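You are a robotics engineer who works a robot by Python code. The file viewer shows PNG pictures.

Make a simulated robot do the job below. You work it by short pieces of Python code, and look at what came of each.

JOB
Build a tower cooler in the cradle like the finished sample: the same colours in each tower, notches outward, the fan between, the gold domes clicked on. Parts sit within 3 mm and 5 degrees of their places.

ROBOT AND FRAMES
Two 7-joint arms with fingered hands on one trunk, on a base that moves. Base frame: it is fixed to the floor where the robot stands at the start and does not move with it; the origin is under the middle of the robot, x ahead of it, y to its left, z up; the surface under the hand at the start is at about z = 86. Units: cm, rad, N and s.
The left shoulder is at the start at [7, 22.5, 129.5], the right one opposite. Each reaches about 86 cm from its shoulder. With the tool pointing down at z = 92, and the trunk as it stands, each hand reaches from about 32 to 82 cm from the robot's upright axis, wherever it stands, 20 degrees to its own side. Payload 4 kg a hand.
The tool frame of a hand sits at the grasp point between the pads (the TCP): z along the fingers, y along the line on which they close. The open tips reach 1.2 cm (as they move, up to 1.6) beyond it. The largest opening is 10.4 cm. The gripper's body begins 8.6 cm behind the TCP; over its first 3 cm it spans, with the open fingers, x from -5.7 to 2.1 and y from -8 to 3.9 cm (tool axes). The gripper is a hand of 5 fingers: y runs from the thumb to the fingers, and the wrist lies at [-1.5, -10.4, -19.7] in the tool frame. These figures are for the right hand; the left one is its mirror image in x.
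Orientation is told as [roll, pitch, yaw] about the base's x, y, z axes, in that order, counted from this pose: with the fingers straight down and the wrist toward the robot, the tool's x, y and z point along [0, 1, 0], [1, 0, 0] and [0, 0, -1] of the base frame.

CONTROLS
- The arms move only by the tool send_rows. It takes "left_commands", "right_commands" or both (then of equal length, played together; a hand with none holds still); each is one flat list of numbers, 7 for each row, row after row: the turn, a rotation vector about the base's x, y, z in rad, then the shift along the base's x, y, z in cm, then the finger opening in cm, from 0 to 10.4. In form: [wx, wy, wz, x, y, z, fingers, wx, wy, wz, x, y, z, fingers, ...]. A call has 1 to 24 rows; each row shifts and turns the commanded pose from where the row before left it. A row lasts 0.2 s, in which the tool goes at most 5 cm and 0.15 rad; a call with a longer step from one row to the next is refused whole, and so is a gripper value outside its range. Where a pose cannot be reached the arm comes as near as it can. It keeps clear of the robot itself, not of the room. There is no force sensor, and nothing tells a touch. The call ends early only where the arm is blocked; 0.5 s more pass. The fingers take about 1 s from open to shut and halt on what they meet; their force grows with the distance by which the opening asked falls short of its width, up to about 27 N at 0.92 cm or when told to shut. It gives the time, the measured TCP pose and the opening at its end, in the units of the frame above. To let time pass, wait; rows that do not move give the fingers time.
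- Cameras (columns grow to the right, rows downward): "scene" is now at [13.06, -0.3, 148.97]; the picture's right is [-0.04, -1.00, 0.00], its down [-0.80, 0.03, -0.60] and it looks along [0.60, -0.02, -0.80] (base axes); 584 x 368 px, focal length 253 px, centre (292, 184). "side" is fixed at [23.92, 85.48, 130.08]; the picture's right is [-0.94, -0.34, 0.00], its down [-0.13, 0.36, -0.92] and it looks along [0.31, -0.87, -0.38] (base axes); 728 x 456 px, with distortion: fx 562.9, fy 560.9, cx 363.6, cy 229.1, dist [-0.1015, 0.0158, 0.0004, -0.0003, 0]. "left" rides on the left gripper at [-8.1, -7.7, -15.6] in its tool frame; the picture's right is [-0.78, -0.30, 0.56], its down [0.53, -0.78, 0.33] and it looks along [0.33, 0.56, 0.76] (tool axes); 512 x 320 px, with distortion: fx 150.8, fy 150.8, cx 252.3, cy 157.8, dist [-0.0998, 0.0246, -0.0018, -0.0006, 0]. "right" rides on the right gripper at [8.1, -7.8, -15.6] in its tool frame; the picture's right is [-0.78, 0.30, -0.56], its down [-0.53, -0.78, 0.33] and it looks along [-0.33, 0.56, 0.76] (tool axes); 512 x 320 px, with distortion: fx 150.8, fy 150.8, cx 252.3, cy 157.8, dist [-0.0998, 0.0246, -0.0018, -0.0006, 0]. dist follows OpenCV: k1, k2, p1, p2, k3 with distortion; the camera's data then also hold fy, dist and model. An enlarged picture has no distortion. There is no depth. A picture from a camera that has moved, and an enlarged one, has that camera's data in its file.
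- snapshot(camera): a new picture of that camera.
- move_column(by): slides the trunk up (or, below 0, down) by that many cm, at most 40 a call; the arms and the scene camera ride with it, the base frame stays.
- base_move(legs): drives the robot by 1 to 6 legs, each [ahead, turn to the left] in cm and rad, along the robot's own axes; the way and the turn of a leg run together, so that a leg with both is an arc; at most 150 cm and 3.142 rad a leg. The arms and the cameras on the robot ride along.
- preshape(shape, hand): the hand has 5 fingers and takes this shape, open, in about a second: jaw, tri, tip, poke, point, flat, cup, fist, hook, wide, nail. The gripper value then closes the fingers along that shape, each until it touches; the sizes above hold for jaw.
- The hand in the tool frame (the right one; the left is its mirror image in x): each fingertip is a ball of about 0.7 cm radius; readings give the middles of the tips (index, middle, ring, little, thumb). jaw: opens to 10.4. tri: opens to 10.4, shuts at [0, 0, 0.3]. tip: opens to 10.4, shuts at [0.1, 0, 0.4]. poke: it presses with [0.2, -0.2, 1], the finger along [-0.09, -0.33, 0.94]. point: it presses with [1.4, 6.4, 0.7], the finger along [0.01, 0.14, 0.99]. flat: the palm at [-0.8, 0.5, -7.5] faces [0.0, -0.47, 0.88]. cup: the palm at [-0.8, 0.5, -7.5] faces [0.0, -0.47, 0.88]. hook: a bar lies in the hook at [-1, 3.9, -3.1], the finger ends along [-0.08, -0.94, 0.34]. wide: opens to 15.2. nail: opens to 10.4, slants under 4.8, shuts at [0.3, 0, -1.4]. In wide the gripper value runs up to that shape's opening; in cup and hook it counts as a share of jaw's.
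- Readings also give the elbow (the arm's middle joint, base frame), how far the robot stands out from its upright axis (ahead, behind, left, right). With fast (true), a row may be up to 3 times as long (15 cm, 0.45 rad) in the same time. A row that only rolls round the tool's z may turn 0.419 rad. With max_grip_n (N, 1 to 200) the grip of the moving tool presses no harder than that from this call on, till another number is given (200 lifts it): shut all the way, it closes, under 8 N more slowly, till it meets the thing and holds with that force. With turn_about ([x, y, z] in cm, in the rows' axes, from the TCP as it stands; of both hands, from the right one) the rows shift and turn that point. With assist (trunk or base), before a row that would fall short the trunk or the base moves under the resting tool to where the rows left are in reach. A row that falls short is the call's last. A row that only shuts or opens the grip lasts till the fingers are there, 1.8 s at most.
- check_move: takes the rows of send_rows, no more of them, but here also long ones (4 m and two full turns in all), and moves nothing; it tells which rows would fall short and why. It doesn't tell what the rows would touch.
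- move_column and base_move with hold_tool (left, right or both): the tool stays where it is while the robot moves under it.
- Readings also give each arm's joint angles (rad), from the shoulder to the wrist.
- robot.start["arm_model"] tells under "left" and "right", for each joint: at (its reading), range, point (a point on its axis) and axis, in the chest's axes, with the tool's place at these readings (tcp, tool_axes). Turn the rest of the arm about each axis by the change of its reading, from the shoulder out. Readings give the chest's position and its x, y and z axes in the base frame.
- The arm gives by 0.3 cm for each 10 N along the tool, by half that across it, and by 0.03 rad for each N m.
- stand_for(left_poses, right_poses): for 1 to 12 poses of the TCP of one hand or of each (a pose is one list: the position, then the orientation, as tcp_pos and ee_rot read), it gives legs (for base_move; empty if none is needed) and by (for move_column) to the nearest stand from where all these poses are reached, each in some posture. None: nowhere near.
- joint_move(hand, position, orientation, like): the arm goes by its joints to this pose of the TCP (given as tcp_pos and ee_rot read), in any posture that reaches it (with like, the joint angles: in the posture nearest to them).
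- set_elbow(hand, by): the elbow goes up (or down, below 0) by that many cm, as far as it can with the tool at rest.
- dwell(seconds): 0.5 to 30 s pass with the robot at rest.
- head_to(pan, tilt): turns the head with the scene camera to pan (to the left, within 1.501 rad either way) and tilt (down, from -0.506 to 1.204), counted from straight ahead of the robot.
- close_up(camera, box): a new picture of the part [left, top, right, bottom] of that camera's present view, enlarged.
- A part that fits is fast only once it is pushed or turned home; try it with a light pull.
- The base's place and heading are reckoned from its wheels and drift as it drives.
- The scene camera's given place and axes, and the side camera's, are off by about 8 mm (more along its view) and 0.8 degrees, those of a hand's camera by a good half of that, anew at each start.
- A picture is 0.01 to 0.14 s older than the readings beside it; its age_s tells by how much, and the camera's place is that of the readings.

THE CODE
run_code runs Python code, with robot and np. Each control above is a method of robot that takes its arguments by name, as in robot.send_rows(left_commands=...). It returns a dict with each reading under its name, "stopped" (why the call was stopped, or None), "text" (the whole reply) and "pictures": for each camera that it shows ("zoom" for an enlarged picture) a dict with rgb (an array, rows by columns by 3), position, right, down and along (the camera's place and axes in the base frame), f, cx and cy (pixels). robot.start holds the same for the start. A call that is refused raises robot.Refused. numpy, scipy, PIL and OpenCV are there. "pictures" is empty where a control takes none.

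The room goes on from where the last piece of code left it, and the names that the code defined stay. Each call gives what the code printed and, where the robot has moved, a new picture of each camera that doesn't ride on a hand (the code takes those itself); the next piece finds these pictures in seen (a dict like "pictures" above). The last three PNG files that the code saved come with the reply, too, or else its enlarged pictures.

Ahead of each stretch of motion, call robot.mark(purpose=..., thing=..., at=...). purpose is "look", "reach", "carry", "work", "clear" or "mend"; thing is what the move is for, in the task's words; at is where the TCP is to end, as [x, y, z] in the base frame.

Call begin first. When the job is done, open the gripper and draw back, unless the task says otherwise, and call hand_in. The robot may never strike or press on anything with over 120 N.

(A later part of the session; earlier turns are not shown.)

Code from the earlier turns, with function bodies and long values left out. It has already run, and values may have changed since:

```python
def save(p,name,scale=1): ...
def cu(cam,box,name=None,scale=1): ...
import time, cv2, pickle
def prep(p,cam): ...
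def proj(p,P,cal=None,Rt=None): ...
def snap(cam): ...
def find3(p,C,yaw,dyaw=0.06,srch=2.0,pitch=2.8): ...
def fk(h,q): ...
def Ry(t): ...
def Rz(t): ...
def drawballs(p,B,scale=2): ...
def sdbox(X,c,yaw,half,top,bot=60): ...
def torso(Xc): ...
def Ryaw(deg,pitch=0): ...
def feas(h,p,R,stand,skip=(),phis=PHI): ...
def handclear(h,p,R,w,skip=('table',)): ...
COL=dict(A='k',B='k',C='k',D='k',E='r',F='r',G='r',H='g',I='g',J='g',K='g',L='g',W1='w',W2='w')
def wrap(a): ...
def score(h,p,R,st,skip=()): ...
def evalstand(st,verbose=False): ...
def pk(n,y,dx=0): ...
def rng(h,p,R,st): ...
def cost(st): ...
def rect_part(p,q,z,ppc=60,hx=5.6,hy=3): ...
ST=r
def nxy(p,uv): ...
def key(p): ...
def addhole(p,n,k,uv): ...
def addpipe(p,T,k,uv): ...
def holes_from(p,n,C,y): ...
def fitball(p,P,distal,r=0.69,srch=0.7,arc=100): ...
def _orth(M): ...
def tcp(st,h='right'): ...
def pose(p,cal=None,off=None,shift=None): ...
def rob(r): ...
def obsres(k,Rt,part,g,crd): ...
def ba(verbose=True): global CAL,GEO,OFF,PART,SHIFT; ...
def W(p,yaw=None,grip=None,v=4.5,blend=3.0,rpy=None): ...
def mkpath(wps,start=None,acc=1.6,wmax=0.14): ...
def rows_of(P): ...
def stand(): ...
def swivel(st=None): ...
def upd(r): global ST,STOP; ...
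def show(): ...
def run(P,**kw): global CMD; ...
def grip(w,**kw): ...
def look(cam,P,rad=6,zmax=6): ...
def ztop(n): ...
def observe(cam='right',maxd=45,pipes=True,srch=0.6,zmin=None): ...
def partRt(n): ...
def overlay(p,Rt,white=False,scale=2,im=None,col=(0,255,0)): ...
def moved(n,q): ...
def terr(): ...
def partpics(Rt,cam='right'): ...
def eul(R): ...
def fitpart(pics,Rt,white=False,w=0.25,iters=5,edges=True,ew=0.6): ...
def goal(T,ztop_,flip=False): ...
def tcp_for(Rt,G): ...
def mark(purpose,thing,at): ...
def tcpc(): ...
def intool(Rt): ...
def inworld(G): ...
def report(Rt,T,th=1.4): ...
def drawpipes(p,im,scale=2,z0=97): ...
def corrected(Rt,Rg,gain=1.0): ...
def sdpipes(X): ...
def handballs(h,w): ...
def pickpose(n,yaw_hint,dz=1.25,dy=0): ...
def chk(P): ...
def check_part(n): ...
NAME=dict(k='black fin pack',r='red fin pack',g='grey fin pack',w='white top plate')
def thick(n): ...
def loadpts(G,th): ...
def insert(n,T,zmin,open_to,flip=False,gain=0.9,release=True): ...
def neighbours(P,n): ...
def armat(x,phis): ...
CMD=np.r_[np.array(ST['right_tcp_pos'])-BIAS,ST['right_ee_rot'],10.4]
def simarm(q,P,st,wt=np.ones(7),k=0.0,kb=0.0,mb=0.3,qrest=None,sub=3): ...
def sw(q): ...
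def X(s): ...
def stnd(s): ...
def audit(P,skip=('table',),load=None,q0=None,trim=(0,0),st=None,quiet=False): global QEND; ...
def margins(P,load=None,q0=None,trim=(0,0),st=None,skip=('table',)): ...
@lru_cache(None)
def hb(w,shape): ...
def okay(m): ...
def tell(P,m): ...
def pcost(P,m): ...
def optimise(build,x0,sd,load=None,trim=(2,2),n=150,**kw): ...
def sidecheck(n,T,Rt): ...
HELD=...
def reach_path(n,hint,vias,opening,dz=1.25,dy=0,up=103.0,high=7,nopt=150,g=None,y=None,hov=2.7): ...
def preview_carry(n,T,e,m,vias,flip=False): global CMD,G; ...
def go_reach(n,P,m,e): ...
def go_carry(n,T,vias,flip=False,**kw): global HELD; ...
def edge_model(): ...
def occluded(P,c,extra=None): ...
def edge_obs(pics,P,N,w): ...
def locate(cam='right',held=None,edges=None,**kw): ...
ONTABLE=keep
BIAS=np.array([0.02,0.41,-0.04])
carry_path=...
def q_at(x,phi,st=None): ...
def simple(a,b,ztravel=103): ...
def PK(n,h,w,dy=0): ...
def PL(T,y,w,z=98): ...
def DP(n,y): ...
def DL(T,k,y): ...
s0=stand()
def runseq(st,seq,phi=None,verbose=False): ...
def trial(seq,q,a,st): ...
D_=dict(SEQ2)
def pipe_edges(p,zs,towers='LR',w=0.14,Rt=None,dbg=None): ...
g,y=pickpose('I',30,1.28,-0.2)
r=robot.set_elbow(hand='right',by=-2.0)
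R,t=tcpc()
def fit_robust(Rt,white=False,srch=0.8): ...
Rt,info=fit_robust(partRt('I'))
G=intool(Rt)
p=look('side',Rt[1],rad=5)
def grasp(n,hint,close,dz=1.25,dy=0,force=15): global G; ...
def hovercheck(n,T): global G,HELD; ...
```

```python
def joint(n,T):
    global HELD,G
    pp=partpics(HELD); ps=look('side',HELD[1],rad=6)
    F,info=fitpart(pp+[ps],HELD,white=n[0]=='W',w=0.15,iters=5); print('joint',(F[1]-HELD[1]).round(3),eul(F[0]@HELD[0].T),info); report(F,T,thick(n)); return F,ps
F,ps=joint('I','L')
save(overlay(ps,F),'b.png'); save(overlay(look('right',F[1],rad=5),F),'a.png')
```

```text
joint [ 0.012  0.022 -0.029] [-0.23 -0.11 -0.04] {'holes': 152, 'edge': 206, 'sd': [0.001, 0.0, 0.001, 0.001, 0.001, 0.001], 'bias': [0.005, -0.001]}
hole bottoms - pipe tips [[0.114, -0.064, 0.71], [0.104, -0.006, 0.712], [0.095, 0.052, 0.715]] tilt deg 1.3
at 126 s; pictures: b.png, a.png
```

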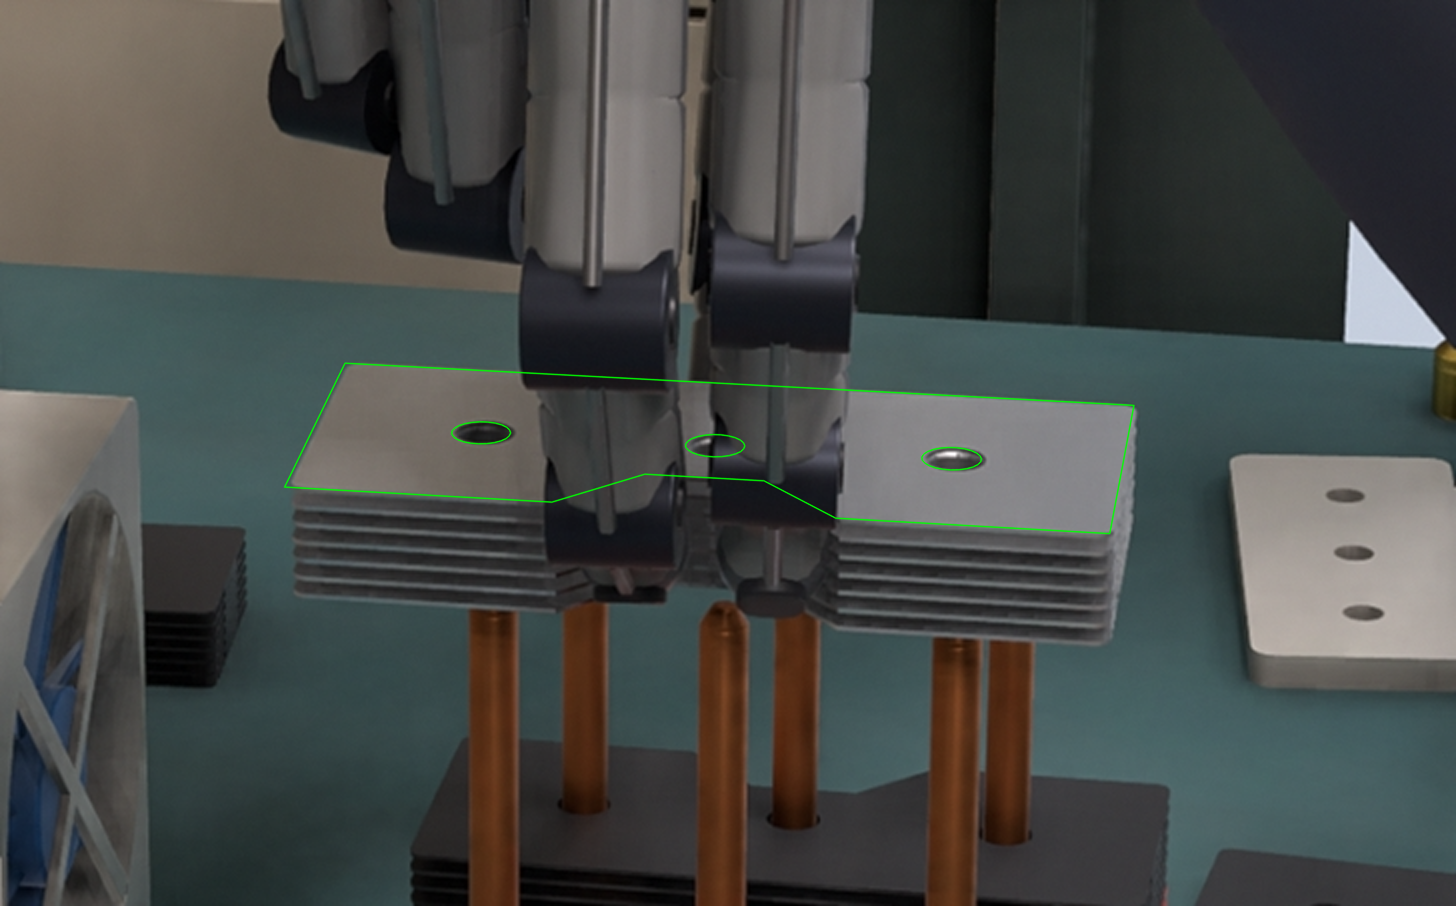

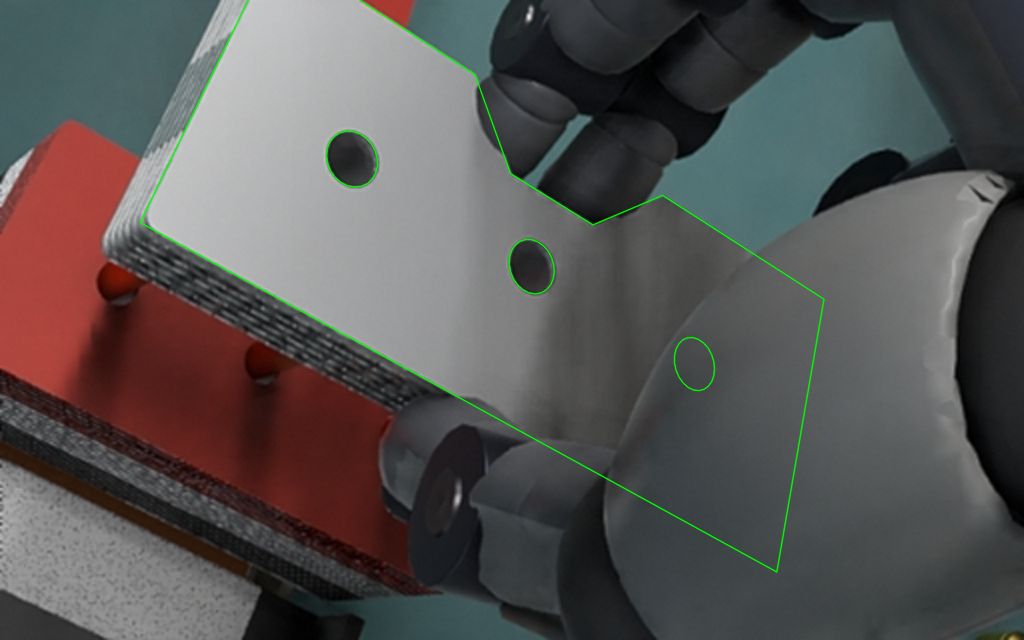

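```python
ok=insert('I','L',97.7,4.6)
a=CMD.copy()
SB=[('C',D_['C']),('R',PL('R',98.6,4)),('E',D_['E']),('R',PL('R',98.6,4)),('K',D_['K']),('L',PL('L',98.6,4)),('J',D_['J']),('R',PL('R',8.6,10)),('D',D_['D']),('L',PL('L',8.6,10)),('W1',D_['W1']),('L',PL('L',98.6,5,100))]
for dz in (5,7):
    b=a.copy(); b[2]+=dz; print(dz); trial(SB,ST['right_joint angles'],b,(*s0[:3],7+dz))
```

```text
t 128.0 stop 47 tcp [46.01 14.89 97.69] err [-0.    0.45 -0.01] [-1.  3.  2.] w 2.97 elbow [35.67, -23.2, 111.34] swivel 49 q [0.499, 0.541, -0.911, 1.965, 1.087, -1.232, -0.564] chest z 136.41 stopped: None
slip [ 0.02  0.   -0.  ] [ 0.25  0.53 -0.38] 74 129 underside 96.59 seat 94.42
t 129.5 stop 48 tcp [46.03 14.89 97.72] err [0.02 0.45 0.02] [-1.  2.  2.] w 4.55 elbow [35.78, -23.21, 111.6] swivel 49 q [0.499, 0.541, -0.911, 1.967, 1.087, -1.232, -0.564] chest z 136.41 stopped: None
tips [[0.89, 3.05, 0.35], [-0.83, 2.97, 0.45], [-2.48, -0.67, -5.56], [-3.55, -0.84, -6.4], [0.0, -3.16, 0.34]]
5
C: w3.8 j4 0.11 s30 | R: w1.1 j4 0.08 s57 | E:{'torso': -1.7} w4.7 j2 0.36 s7 | R:{'torso': -1.7} w4.5 j2 0.36 s58 | K: w2.3 j4 0.24 s25 | L: w5.9 j4 0.26 s52 | J: w0.2 j4 0.50 s50 | R: w3.0 j4 0.25 s30 | D: w1.6 j4 0.25 s62 | L: w1.9 j6 0.32 s23 | W1: w17.7 j6 0.31 s34 | L: w8.1 j4 0.55 s55
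7
C: w4.3 j4 0.17 s26 | R: w1.5 j4 0.14 s58 | E:{'torso': -2.7} w4.9 j2 0.34 s3 | R:{'torso': -2.5} w4.7 j2 0.34 s58 | K: w2.6 j4 0.29 s21 | L: w6.2 j4 0.30 s52 | J: w0.7 j4 0.36 s49 | R: w3.8 j4 0.30 s28 | D: w2.3 j4 0.30 s61 | L: w2.6 j4 0.38 s20 | W1: w18.1 j6 0.38 s31 | L: w8.3 j2 0.53 s55
at 130 s; pictures: scene, side, b.png, a.png
```

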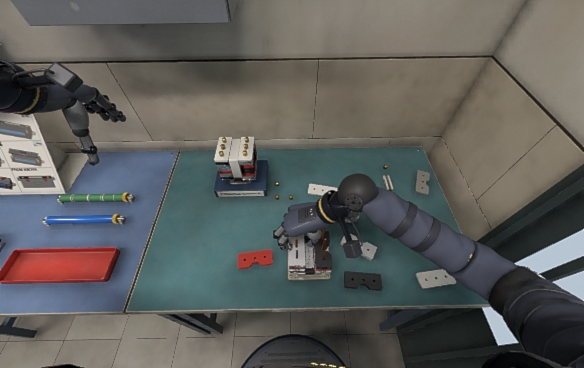

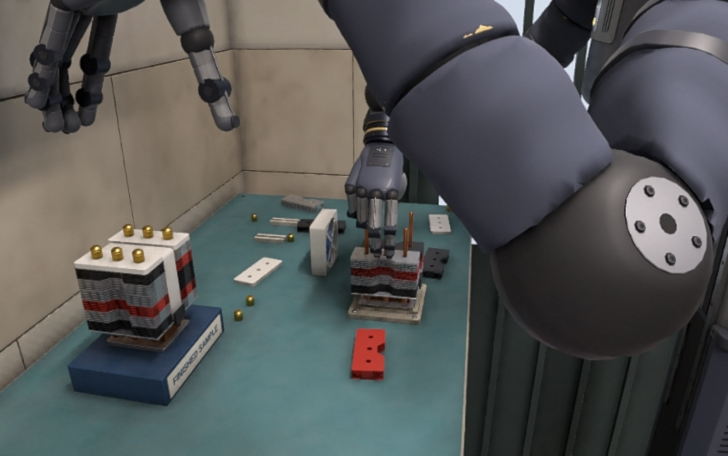

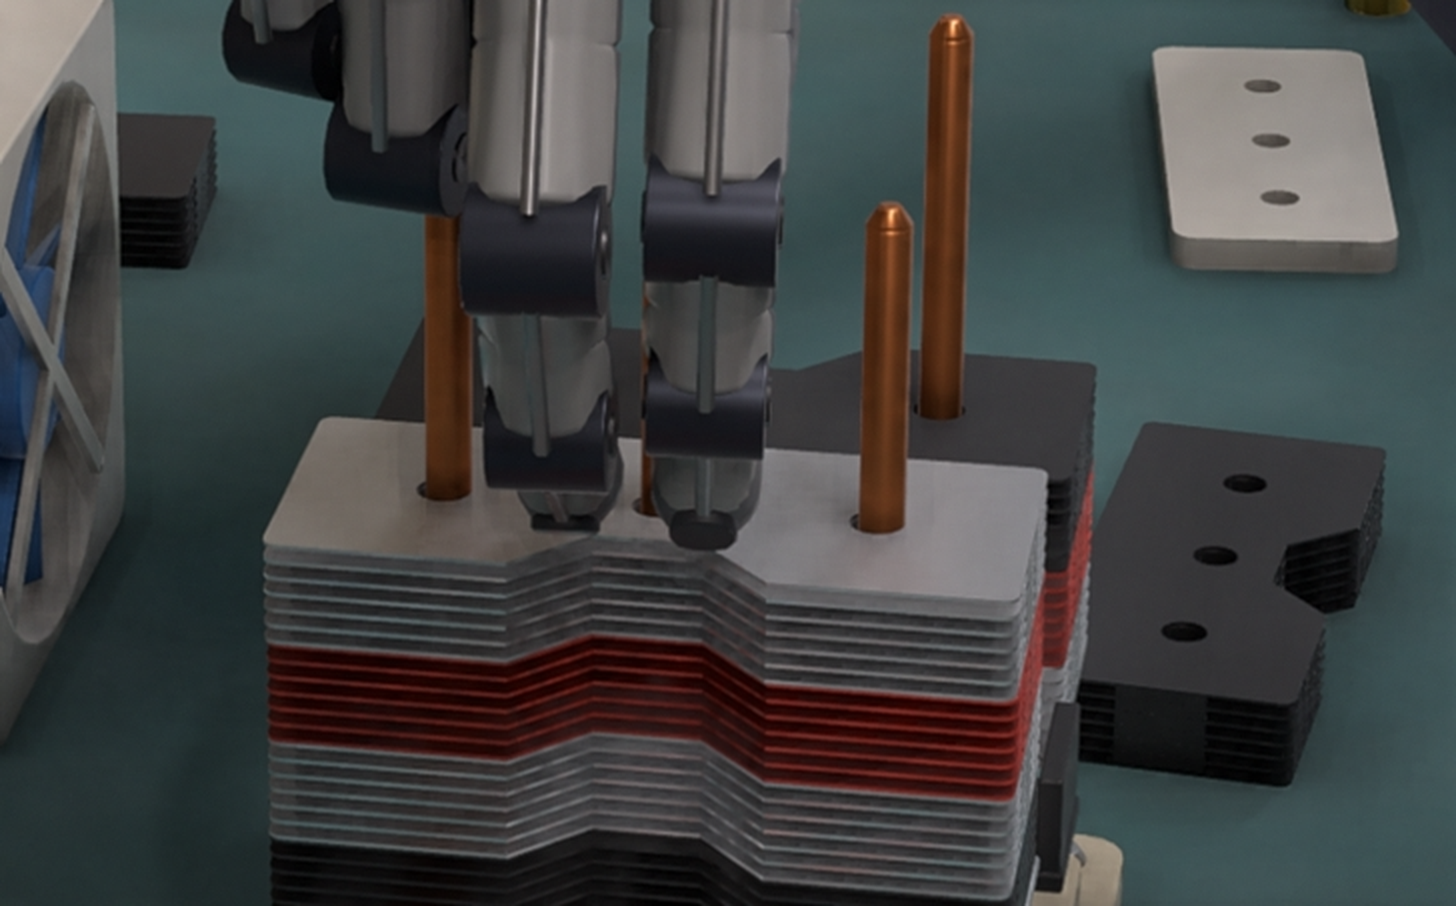

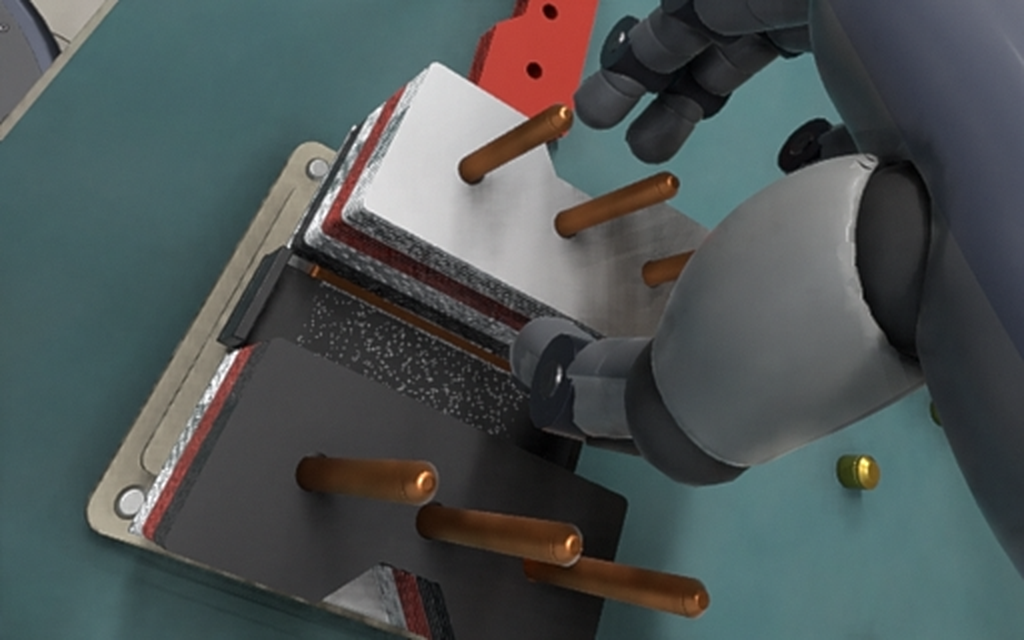

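```python
mark('clear','grey fin pack',CMD[:3]+[0,0,5.2])
r=robot.move_column(by=5.2); upd(r); CMD[2]+=5.2; show()
def reach_path(n,hint,vias,opening,dz=1.25,dy=0,up=103.0,high=7,nopt=150,g=None,y=None,hov=2.7,q0=None):
    if g is None: g,y=pickpose(n,hint,dz,dy)
    a=CMD[3:6].copy(); rp=np.array([0,0,np.radians(y)]); e=np.r_[g,rp,opening]
    def build(x):
        x=x.reshape(-1,4); f=np.maximum.accumulate(np.clip(x[:,3],0,1))
        wps=([W([*CMD[:2],up],v=3,blend=1.2)] if up-CMD[2]>0.5 else [])+[W([p[0],p[1],np.clip(p[2],g[2]+high,up+1)],rpy=a+(rp-a)*ff,blend=6,grip=CMD[6]+(opening-CMD[6])*(i+1)/len(x)) for i,(p,ff) in enumerate(zip(x,f))]+[W(g+[0,0,high],y,opening,blend=3.5),W(g+[0,0,hov],v=2.5)]
        return np.vstack([mkpath(wps),e])
    P,m=optimise(build,np.ravel([[*p,f] for p,f in vias]),[1.5,2,1.5,.08]*len(vias),trim=(2 if up-CMD[2]>0.5 else 0,0),n=nopt,q0=q0); neighbours(P[-4:],n); print(P[::2][:,[0,1,2,5]].round(1).tolist())
    return P[:-1],m,e
P,m,e=reach_path('C',3,[([47,6,103],0.6),([45,-1,99],0.95)],4.6,dz=1.3,dy=0.5)
preview_carry('C','R',e,m,[([44,-3,98],0.1),([46,4,103],0.5)])
```

```text
t 130.8 stop 49 tcp [ 46.15  14.95 102.79] err [ 0.14  0.51 -0.11] [-1.  3.  2.] w 4.56 elbow [36.05, -23.26, 116.61] swivel 49 q [0.503, 0.543, -0.92, 1.963, 1.089, -1.223, -0.564] chest z 141.63 stopped: None
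OK rows 16 hand {'pipes': 1.8} arm {'rwall': 4.9} joint 4 0.14 swivel end 32
vias [44.93, 5.14, 103.47, 0.61, 43.9, 1.52, 99.17, 0.79]
nearest loose thing (1.88, 'K')
[[46.0, 14.4, 102.9, 1.7], [45.9, 13.2, 103.0, 1.6], [45.6, 10.7, 103.1, 1.3], [45.3, 8.2, 103.3, 1.0], [45.0, 5.6, 103.2, 0.7], [44.1, 2.3, 100.1, 0.5], [43.4, -1.4, 96.2, 0.2], [43.1, -3.3, 91.3, 0.1], [43.1, -3.3, 87.4, 0.1]]
OK rows 18 hand {'pipes': 1.8} arm {'rwall': 4.9} joint 4 0.16 swivel end 54
vias [46.89, -3.27, 101.09, -0.11, 49.19, 7.94, 106.56, 0.26]
end [ 47.     8.7  101.96   0.     0.     1.73   4.6 ]
at 131 s; pictures: scene, side
```

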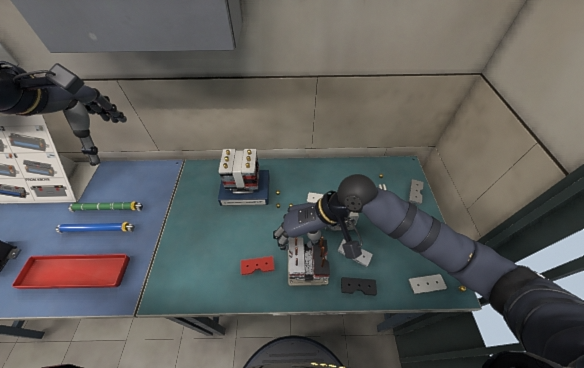

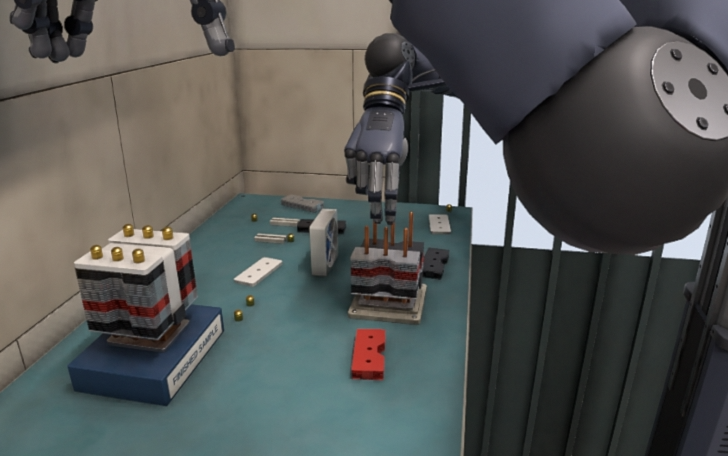

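```python
BIAS=np.array([0.04,0.44,-0.02])
if go_reach('C',P,m,e) and grasp('C',3,1.9,dz=1.3,dy=0.5):
    print(go_carry('C','R',[([45.5,-3,100],0.0),([48,6,104],0.3)]))
```

```text
t 134.3 stop 50 tcp [42.95 -2.89 90.01] err [-0.17  0.44 -0.07] [-2. -3.  2.] w 4.56 elbow [11.29, -27.11, 114.1] swivel 30 q [-0.407, 0.522, -0.497, 2.105, -0.284, -1.044, 0.916] chest z 141.63 stopped: None
right [('C', 3, [-0.17, 0.04]), ('D', 3, [-0.12, -0.04]), ('W1', 2, [-0.17, -0.04]), ('R', 6)]
edges fitting: plate 123 of 134 stacks 203 of 299
offset [ 2.93  2.82  0.28  0.18 -0.02  0.07 -0.01  0.02 -1.18] true-cmd [0.01 0.41 0.  ] sd [0.008 0.006 0.013]
C off [0.013 0.009 0.023] [0.18 0.22 0.07] 163 171
t 135.4 stop 51 tcp [43.08 -2.87 87.31] err [-0.03  0.47 -0.03] [-2. -3.  4.] w 4.56 elbow [11.32, -26.46, 114.0] swivel 30 q [-0.401, 0.497, -0.501, 2.009, -0.312, -0.967, 0.935] chest z 141.63 stopped: None
t 136.5 stop 52 tcp [43.12 -2.88 87.28] err [ 0.01  0.46 -0.06] [-2. -3.  2.] w 2.62 elbow [11.32, -26.46, 114.0] swivel 30 q [-0.4, 0.496, -0.501, 2.007, -0.312, -0.965, 0.935] chest z 141.63 stopped: None
tips [[0.92, 1.98, 0.33], [-0.87, 2.03, 0.27], [-2.4, -0.67, -5.96], [-3.52, -0.81, -6.47], [0.02, -1.89, 0.29]]
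held [0.05 0.14 0.04] [ 0.07  0.83 -0.46] 113 121 in tool [ 0.1  -0.43 -0.2 ]
OK rows 19 hand {'pipes': 1.8} arm {'rwall': 4.9} joint 4 0.13 swivel end 53
vias [45.33, -0.88, 101.66, -0.01, 47.08, 7.12, 106.17, 0.08]
end [ 47.07   8.63 101.85  -0.    -0.02   1.74   1.9 ]
t 140.7 stop 53 tcp [ 47.04   9.06 102.  ] err [-0.03  0.43  0.15] [2. 1. 0.] w 2.61 elbow [33.53, -27.63, 117.77] swivel 53 q [0.41, 0.661, -0.794, 1.974, 1.194, -1.232, -0.74] chest z 141.62 stopped: None
right [('E', 2, [-0.12, 0.08]), ('K', 3, [-0.25, -0.08]), ('W1', 3, [-0.17, -0.08]), ('L', 0), ('R', 0)]
edges fitting: plate 152 of 157 stacks 105 of 148
offset [-0.06 -0.85  1.74  0.26  0.07 -0.1   0.    0.    0.  ] true-cmd [0.23 0.5  0.05] sd [0.012 0.016 0.014]
in hand moved [ 0.01 -0.    0.04] [ 0.04 -0.47 -0.21] {'holes': 112, 'edge': 122, 'sd': [0.003, 0.004, 0.002, 0.01, 0.013, 0.024], 'bias': [0.002, -0.003]}
hole bottoms - pipe tips [[0.195, 0.078, 0.543], [0.198, 0.062, 0.52], [0.2, 0.047, 0.498]] tilt deg 0.47
side: pipes -0.016 80 holes [-0.012  0.027 -0.01 ]
True
at 141 s; pictures: scene, side, a.png, b.png
```

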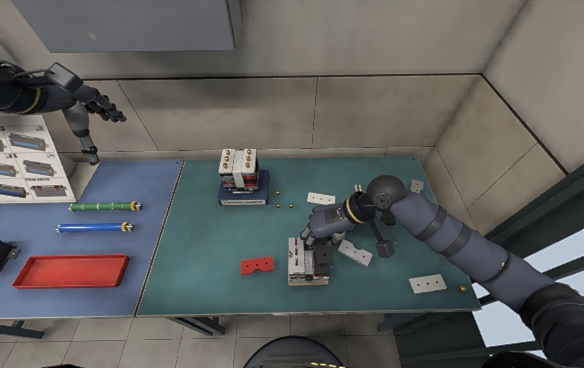

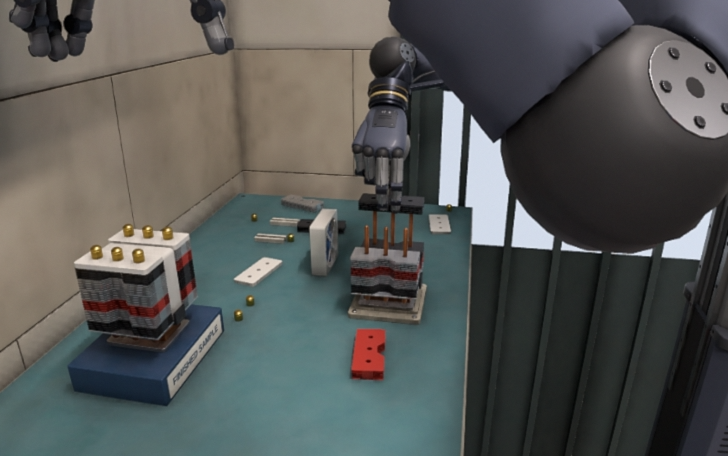

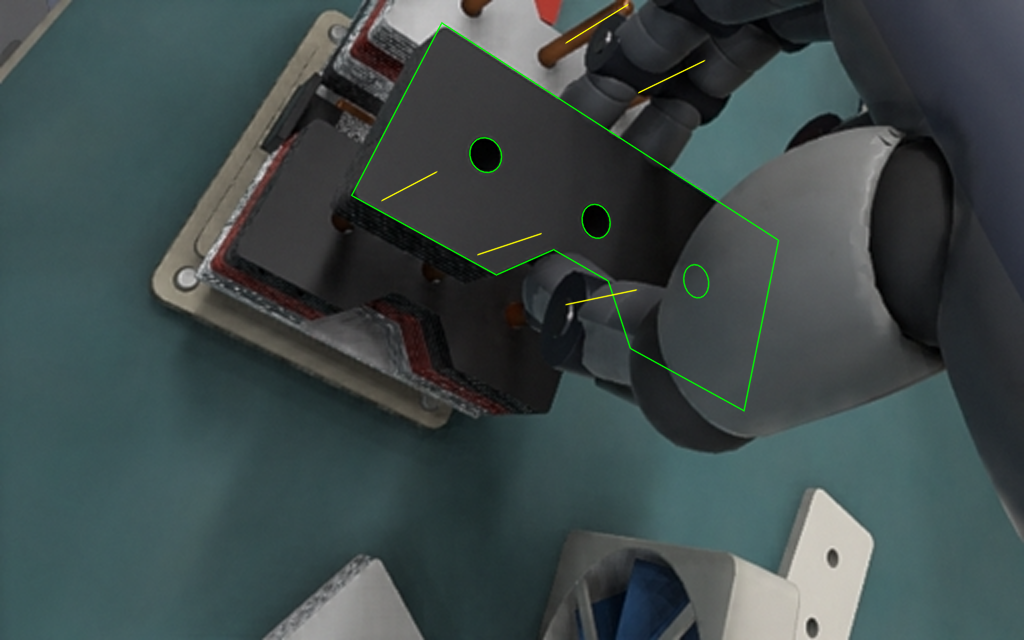

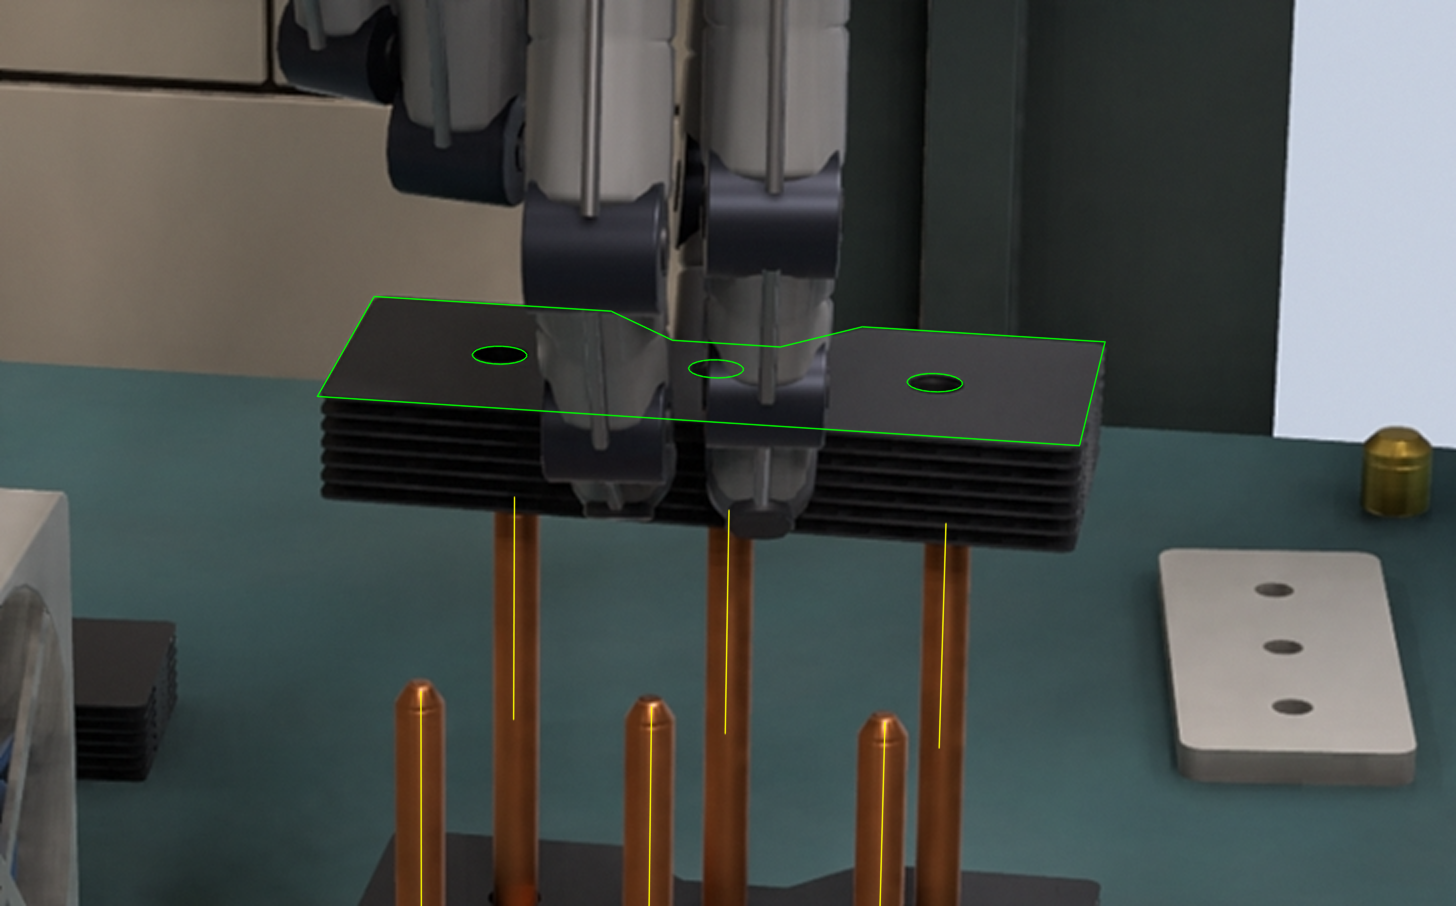

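```python
if insert('C','R',97.7,4.4):
    P,m,e=reach_path('E',16,[([47,16,103],0.4),([46,24,99],0.9)],4.6,dz=1.3,dy=0.5); chk(P)
    preview_carry('E','R',e,m,[([45,26,99],0.2),([46,17,103],0.7)])
```

```text
t 143.0 stop 54 tcp [46.97  9.12 97.72] err [0.07 0.54 0.02] [4. 3. 6.] w 2.59 elbow [32.51, -26.77, 116.62] swivel 53 q [0.365, 0.641, -0.824, 1.881, 1.173, -1.162, -0.822] chest z 141.61 stopped: None
slip [ 0.   -0.02 -0.  ] [ 0.1  -0.34  0.5 ] 73 118 underside 96.47 seat 94.42
t 144.5 stop 55 tcp [46.99  9.13 97.72] err [0.09 0.55 0.02] [4. 3. 6.] w 4.38 elbow [32.51, -26.77, 116.62] swivel 53 q [0.365, 0.641, -0.824, 1.88, 1.173, -1.162, -0.822] chest z 141.61 stopped: None
tips [[0.95, 3.0, 0.44], [-0.83, 2.9, 0.44], [-2.49, -0.55, -5.79], [-3.74, -0.67, -6.38], [-0.07, -3.01, 0.22]]
OK rows 24 hand {'sample': 2.8, 'pipes': 2.1} arm {'rwall': 5.5, 'torso': 2.6} joint 2 0.12 swivel end 23
vias [62.25, 23.01, 107.81, -0.28, 58.94, 38.85, 105.11, 1.03]
nearest loose thing (15.77, 'd2')
[[46.9, 8.6, 97.7, 1.7], [46.9, 8.6, 101.7, 1.7], [52.2, 13.6, 103.3, 1.7], [58.7, 19.7, 103.8, 1.7], [61.8, 25.3, 104.0, 1.5], [61.1, 28.3, 104.0, 1.2], [60.5, 31.4, 104.0, 1.0], [59.9, 34.4, 104.0, 0.7], [59.1, 37.3, 103.9, 0.4], [53.6, 34.1, 100.3, 0.3], [47.7, 28.9, 96.2, 0.3], [45.0, 26.5, 91.2, 0.3], [45.0, 26.5, 87.4, 0.3]]
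OK rows 17 hand {'pipes': 2.1} arm {'rwall': 3.3, 'torso': 2.8} joint 2 0.4 swivel end 64
vias [50.59, 28.22, 105.94, -0.17, 58.48, 18.59, 107.22, 0.68]
end [ 46.96   8.69 101.94   0.     0.     1.73   4.6 ]
at 144 s; pictures: scene, side, b.png, a.png
```

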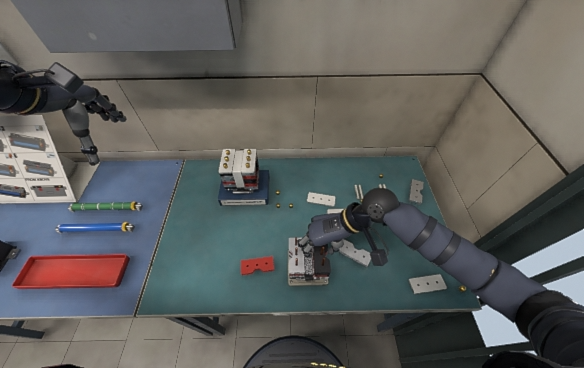

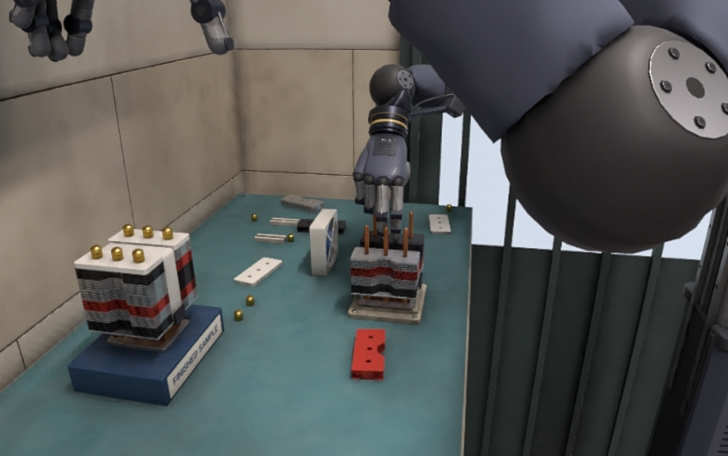

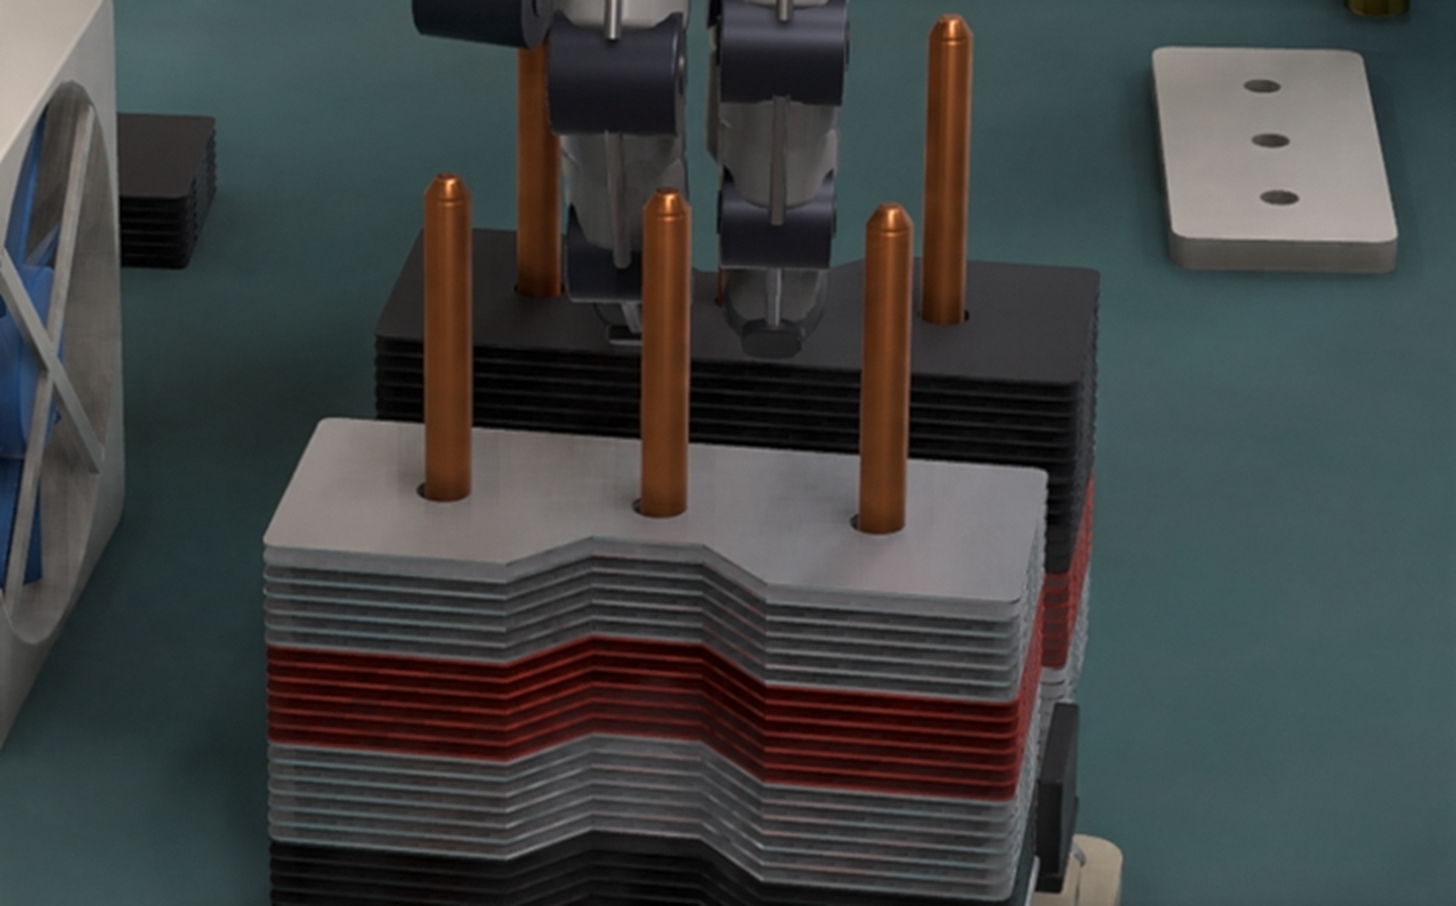

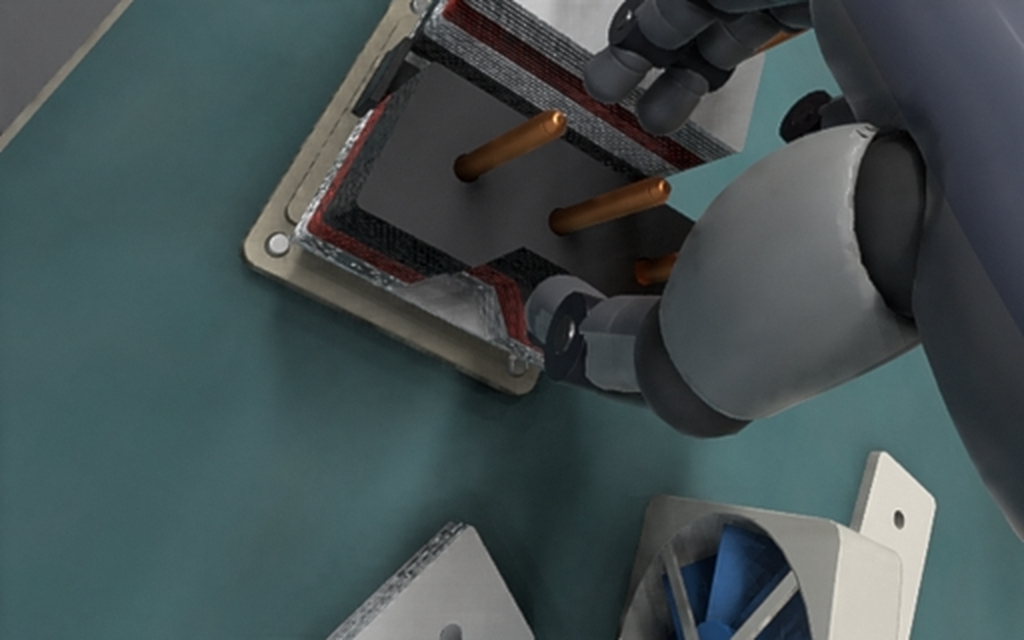

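```python
snap('side'); p=prep(cu('side',[500,0,728,456]),'side'); im=cv2.resize(p['rgb'],None,fx=2,fy=2)
c=np.array(ST['chest position']); Rb=Rz(stand()[2])
for z in (-20,-30,-40):
    for rr,col in ((8,(0,255,0)),(12,(255,255,0))):
        an=np.linspace(0,2*np.pi,40); uv=proj(p,c+np.c_[rr*np.cos(an),rr*np.sin(an),z+0*an])*2; cv2.polylines(im,[uv.astype(np.int32)],True,col,1)
save(im,'a.png')
_torso=torso
def torso(Xc): return np.minimum(sdbox(Xc,(-1,0),0,(12,14),25,-18),np.hypot(Xc[...,0],Xc[...,1])-9)
P,m,e=reach_path('E',16,[([47,16,103],0.4),([46,24,99],0.9)],4.6,dz=1.3,dy=0.5); print(chk(np.vstack([P,e])))
print(fk('right',m['q'])[2][3])
preview_carry('E','R',e,m,[([45,26,99],0.2),([46,17,103],0.7)])
```

```text
OK rows 16 hand {'pipes': 1.8} arm {'rwall': 5.5, 'torso': 4.9} joint 2 0.33 swivel end 2
vias [45.86, 18.28, 103.02, 0.3, 45.15, 21.48, 100.38, 0.83]
nearest loose thing (15.77, 'd2')
[[46.9, 8.6, 97.7, 1.7], [46.9, 8.6, 101.7, 1.7], [46.4, 13.7, 103.0, 1.5], [45.8, 18.2, 102.7, 1.2], [45.5, 19.7, 101.8, 0.9], [45.3, 20.9, 100.9, 0.7], [45.1, 24.2, 97.1, 0.4], [45.0, 26.5, 91.2, 0.3], [45.0, 26.5, 87.4, 0.3]]
True
[ 10.67  -18.519 -32.591]
OK rows 15 hand {'cooler': 1.8, 'pipes': 1.8} arm {'rwall': 5.2, 'torso': 4.9} joint 2 0.33 swivel end 55
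vias [44.97, 25.09, 97.01, 0.18, 47.04, 20.03, 103.72, 0.87]
end [ 46.96   8.69 101.94   0.     0.     1.73   4.6 ]
at 144 s; pictures: scene, side, a.png
```

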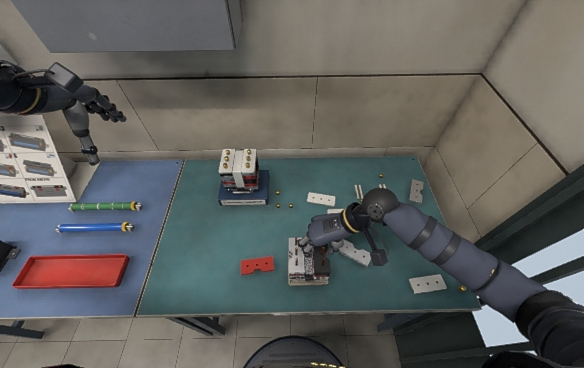

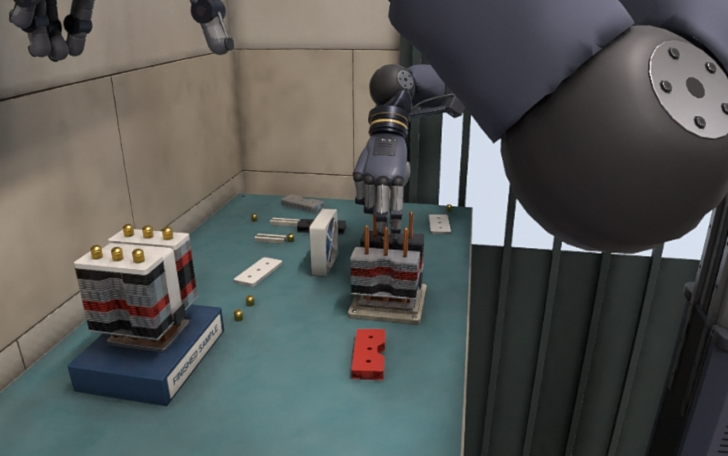

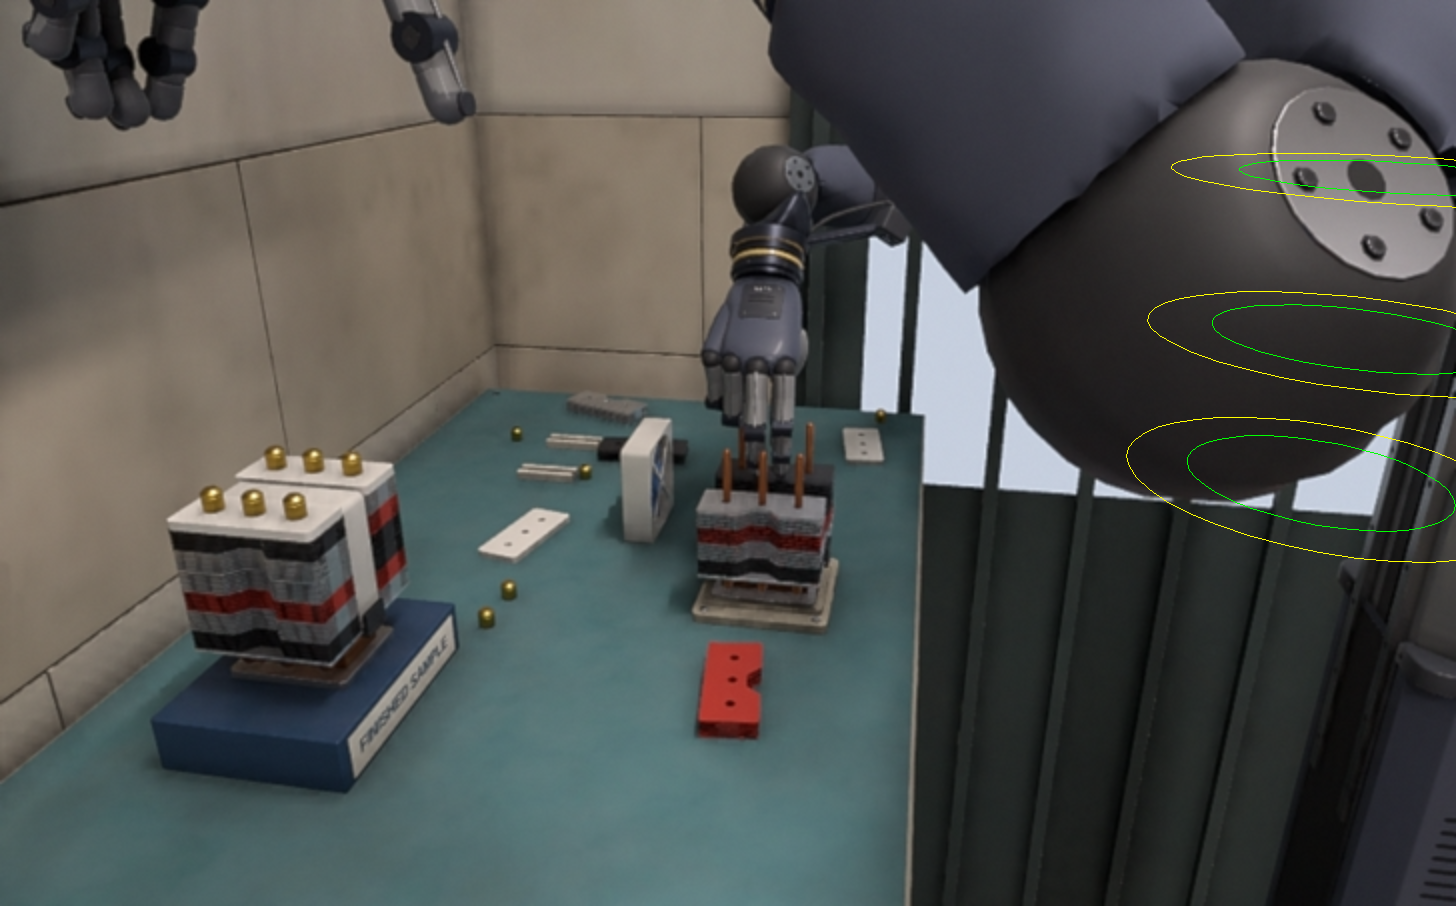

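```python
if go_reach('E',P,m,e) and grasp('E',16,1.9,dz=1.3,dy=0.5):
    print(go_carry('E','R',[([45,25.5,98],0.18),([47,19,103.5],0.85)]))
```

```text
t 148.0 stop 56 tcp [45.09 27.04 90.1 ] err [0.06 0.52 0.04] [-1. -1.  2.] w 4.53 elbow [24.68, -6.37, 109.19] swivel 10 q [0.168, -0.028, -1.059, 1.543, -0.401, -1.276, 1.004] chest z 141.6 stopped: None
right [('E', 3, [0.04, 0.04]), ('L', 0), ('R', 0)]
offset [-0.03  0.03  0.29 -0.03 -0.07 -0.04  0.    0.    0.  ] true-cmd [0.03 0.46 0.  ] sd [0.021 0.014 0.042]
E off [-0.01  -0.     0.014] [-0.06 -0.04 -0.04] 167 178
t 148.9 stop 57 tcp [45.14 27.02 87.25] err [ 0.1   0.51 -0.09] [-1.  1.  2.] w 4.53 elbow [24.47, -6.06, 109.47] swivel 10 q [0.164, -0.035, -1.059, 1.45, -0.419, -1.197, 1.04] chest z 141.6 stopped: None
t 150.0 stop 58 tcp [45.15 27.03 87.29] err [ 0.11  0.52 -0.05] [-1. -1.  2.] w 2.68 elbow [24.47, -6.06, 109.47] swivel 10 q [0.164, -0.035, -1.059, 1.452, -0.421, -1.197, 1.04] chest z 141.6 stopped: None
tips [[0.91, 2.04, 0.39], [-0.92, 1.99, 0.3], [-2.38, -0.67, -6.01], [-3.65, -0.76, -6.55], [0.03, -2.02, 0.2]]
held [0.14 0.07 0.01] [-0.78  0.16 -0.56] 109 125 in tool [-0.02 -0.44 -0.16]
OK rows 15 hand {'cooler': 1.9, 'pipes': 2.2} arm {'rwall': 4.6} joint 2 0.38 swivel end 58
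vias [47.26, 22.74, 104.15, 0.21, 47.5, 19.28, 105.46, 0.76]
end [ 46.95   8.62 101.88   0.01  -0.01   1.74   1.9 ]
t 153.5 stop 59 tcp [ 46.93   8.94 101.88] err [-0.02  0.32 -0.  ] [4. 2. 3.] w 2.62 elbow [35.14, -27.74, 119.2] swivel 57 q [0.478, 0.702, -0.885, 1.97, 1.234, -1.183, -0.707] chest z 141.7 stopped: None
right [('K', 3, [-0.21, -0.21]), ('W1', 3, [-0.21, -0.25]), ('L', 10), ('R', 0)]
edges fitting: plate 149 of 155 stacks 78 of 137
offset [ 0.98 -0.1   0.41  0.17  0.2   0.04  0.02 -0.01 -0.94] true-cmd [0.15 0.52 0.03] sd [0.013 0.023 0.022]
in hand moved [-0.   -0.01  0.02] [ 0.54  0.21 -1.55] {'holes': 112, 'edge': 124, 'sd': [0.003, 0.004, 0.002, 0.01, 0.013, 0.025], 'bias': [0.004, -0.002]}
hole bottoms - pipe tips [[0.078, 0.154, 0.52], [0.093, 0.068, 0.53], [0.107, -0.019, 0.541]] tilt deg 0.31
side: pipes -0.016 71 holes [-0.024  0.017 -0.023]
True
at 154 s; pictures: scene, side, a.png, b.png
```

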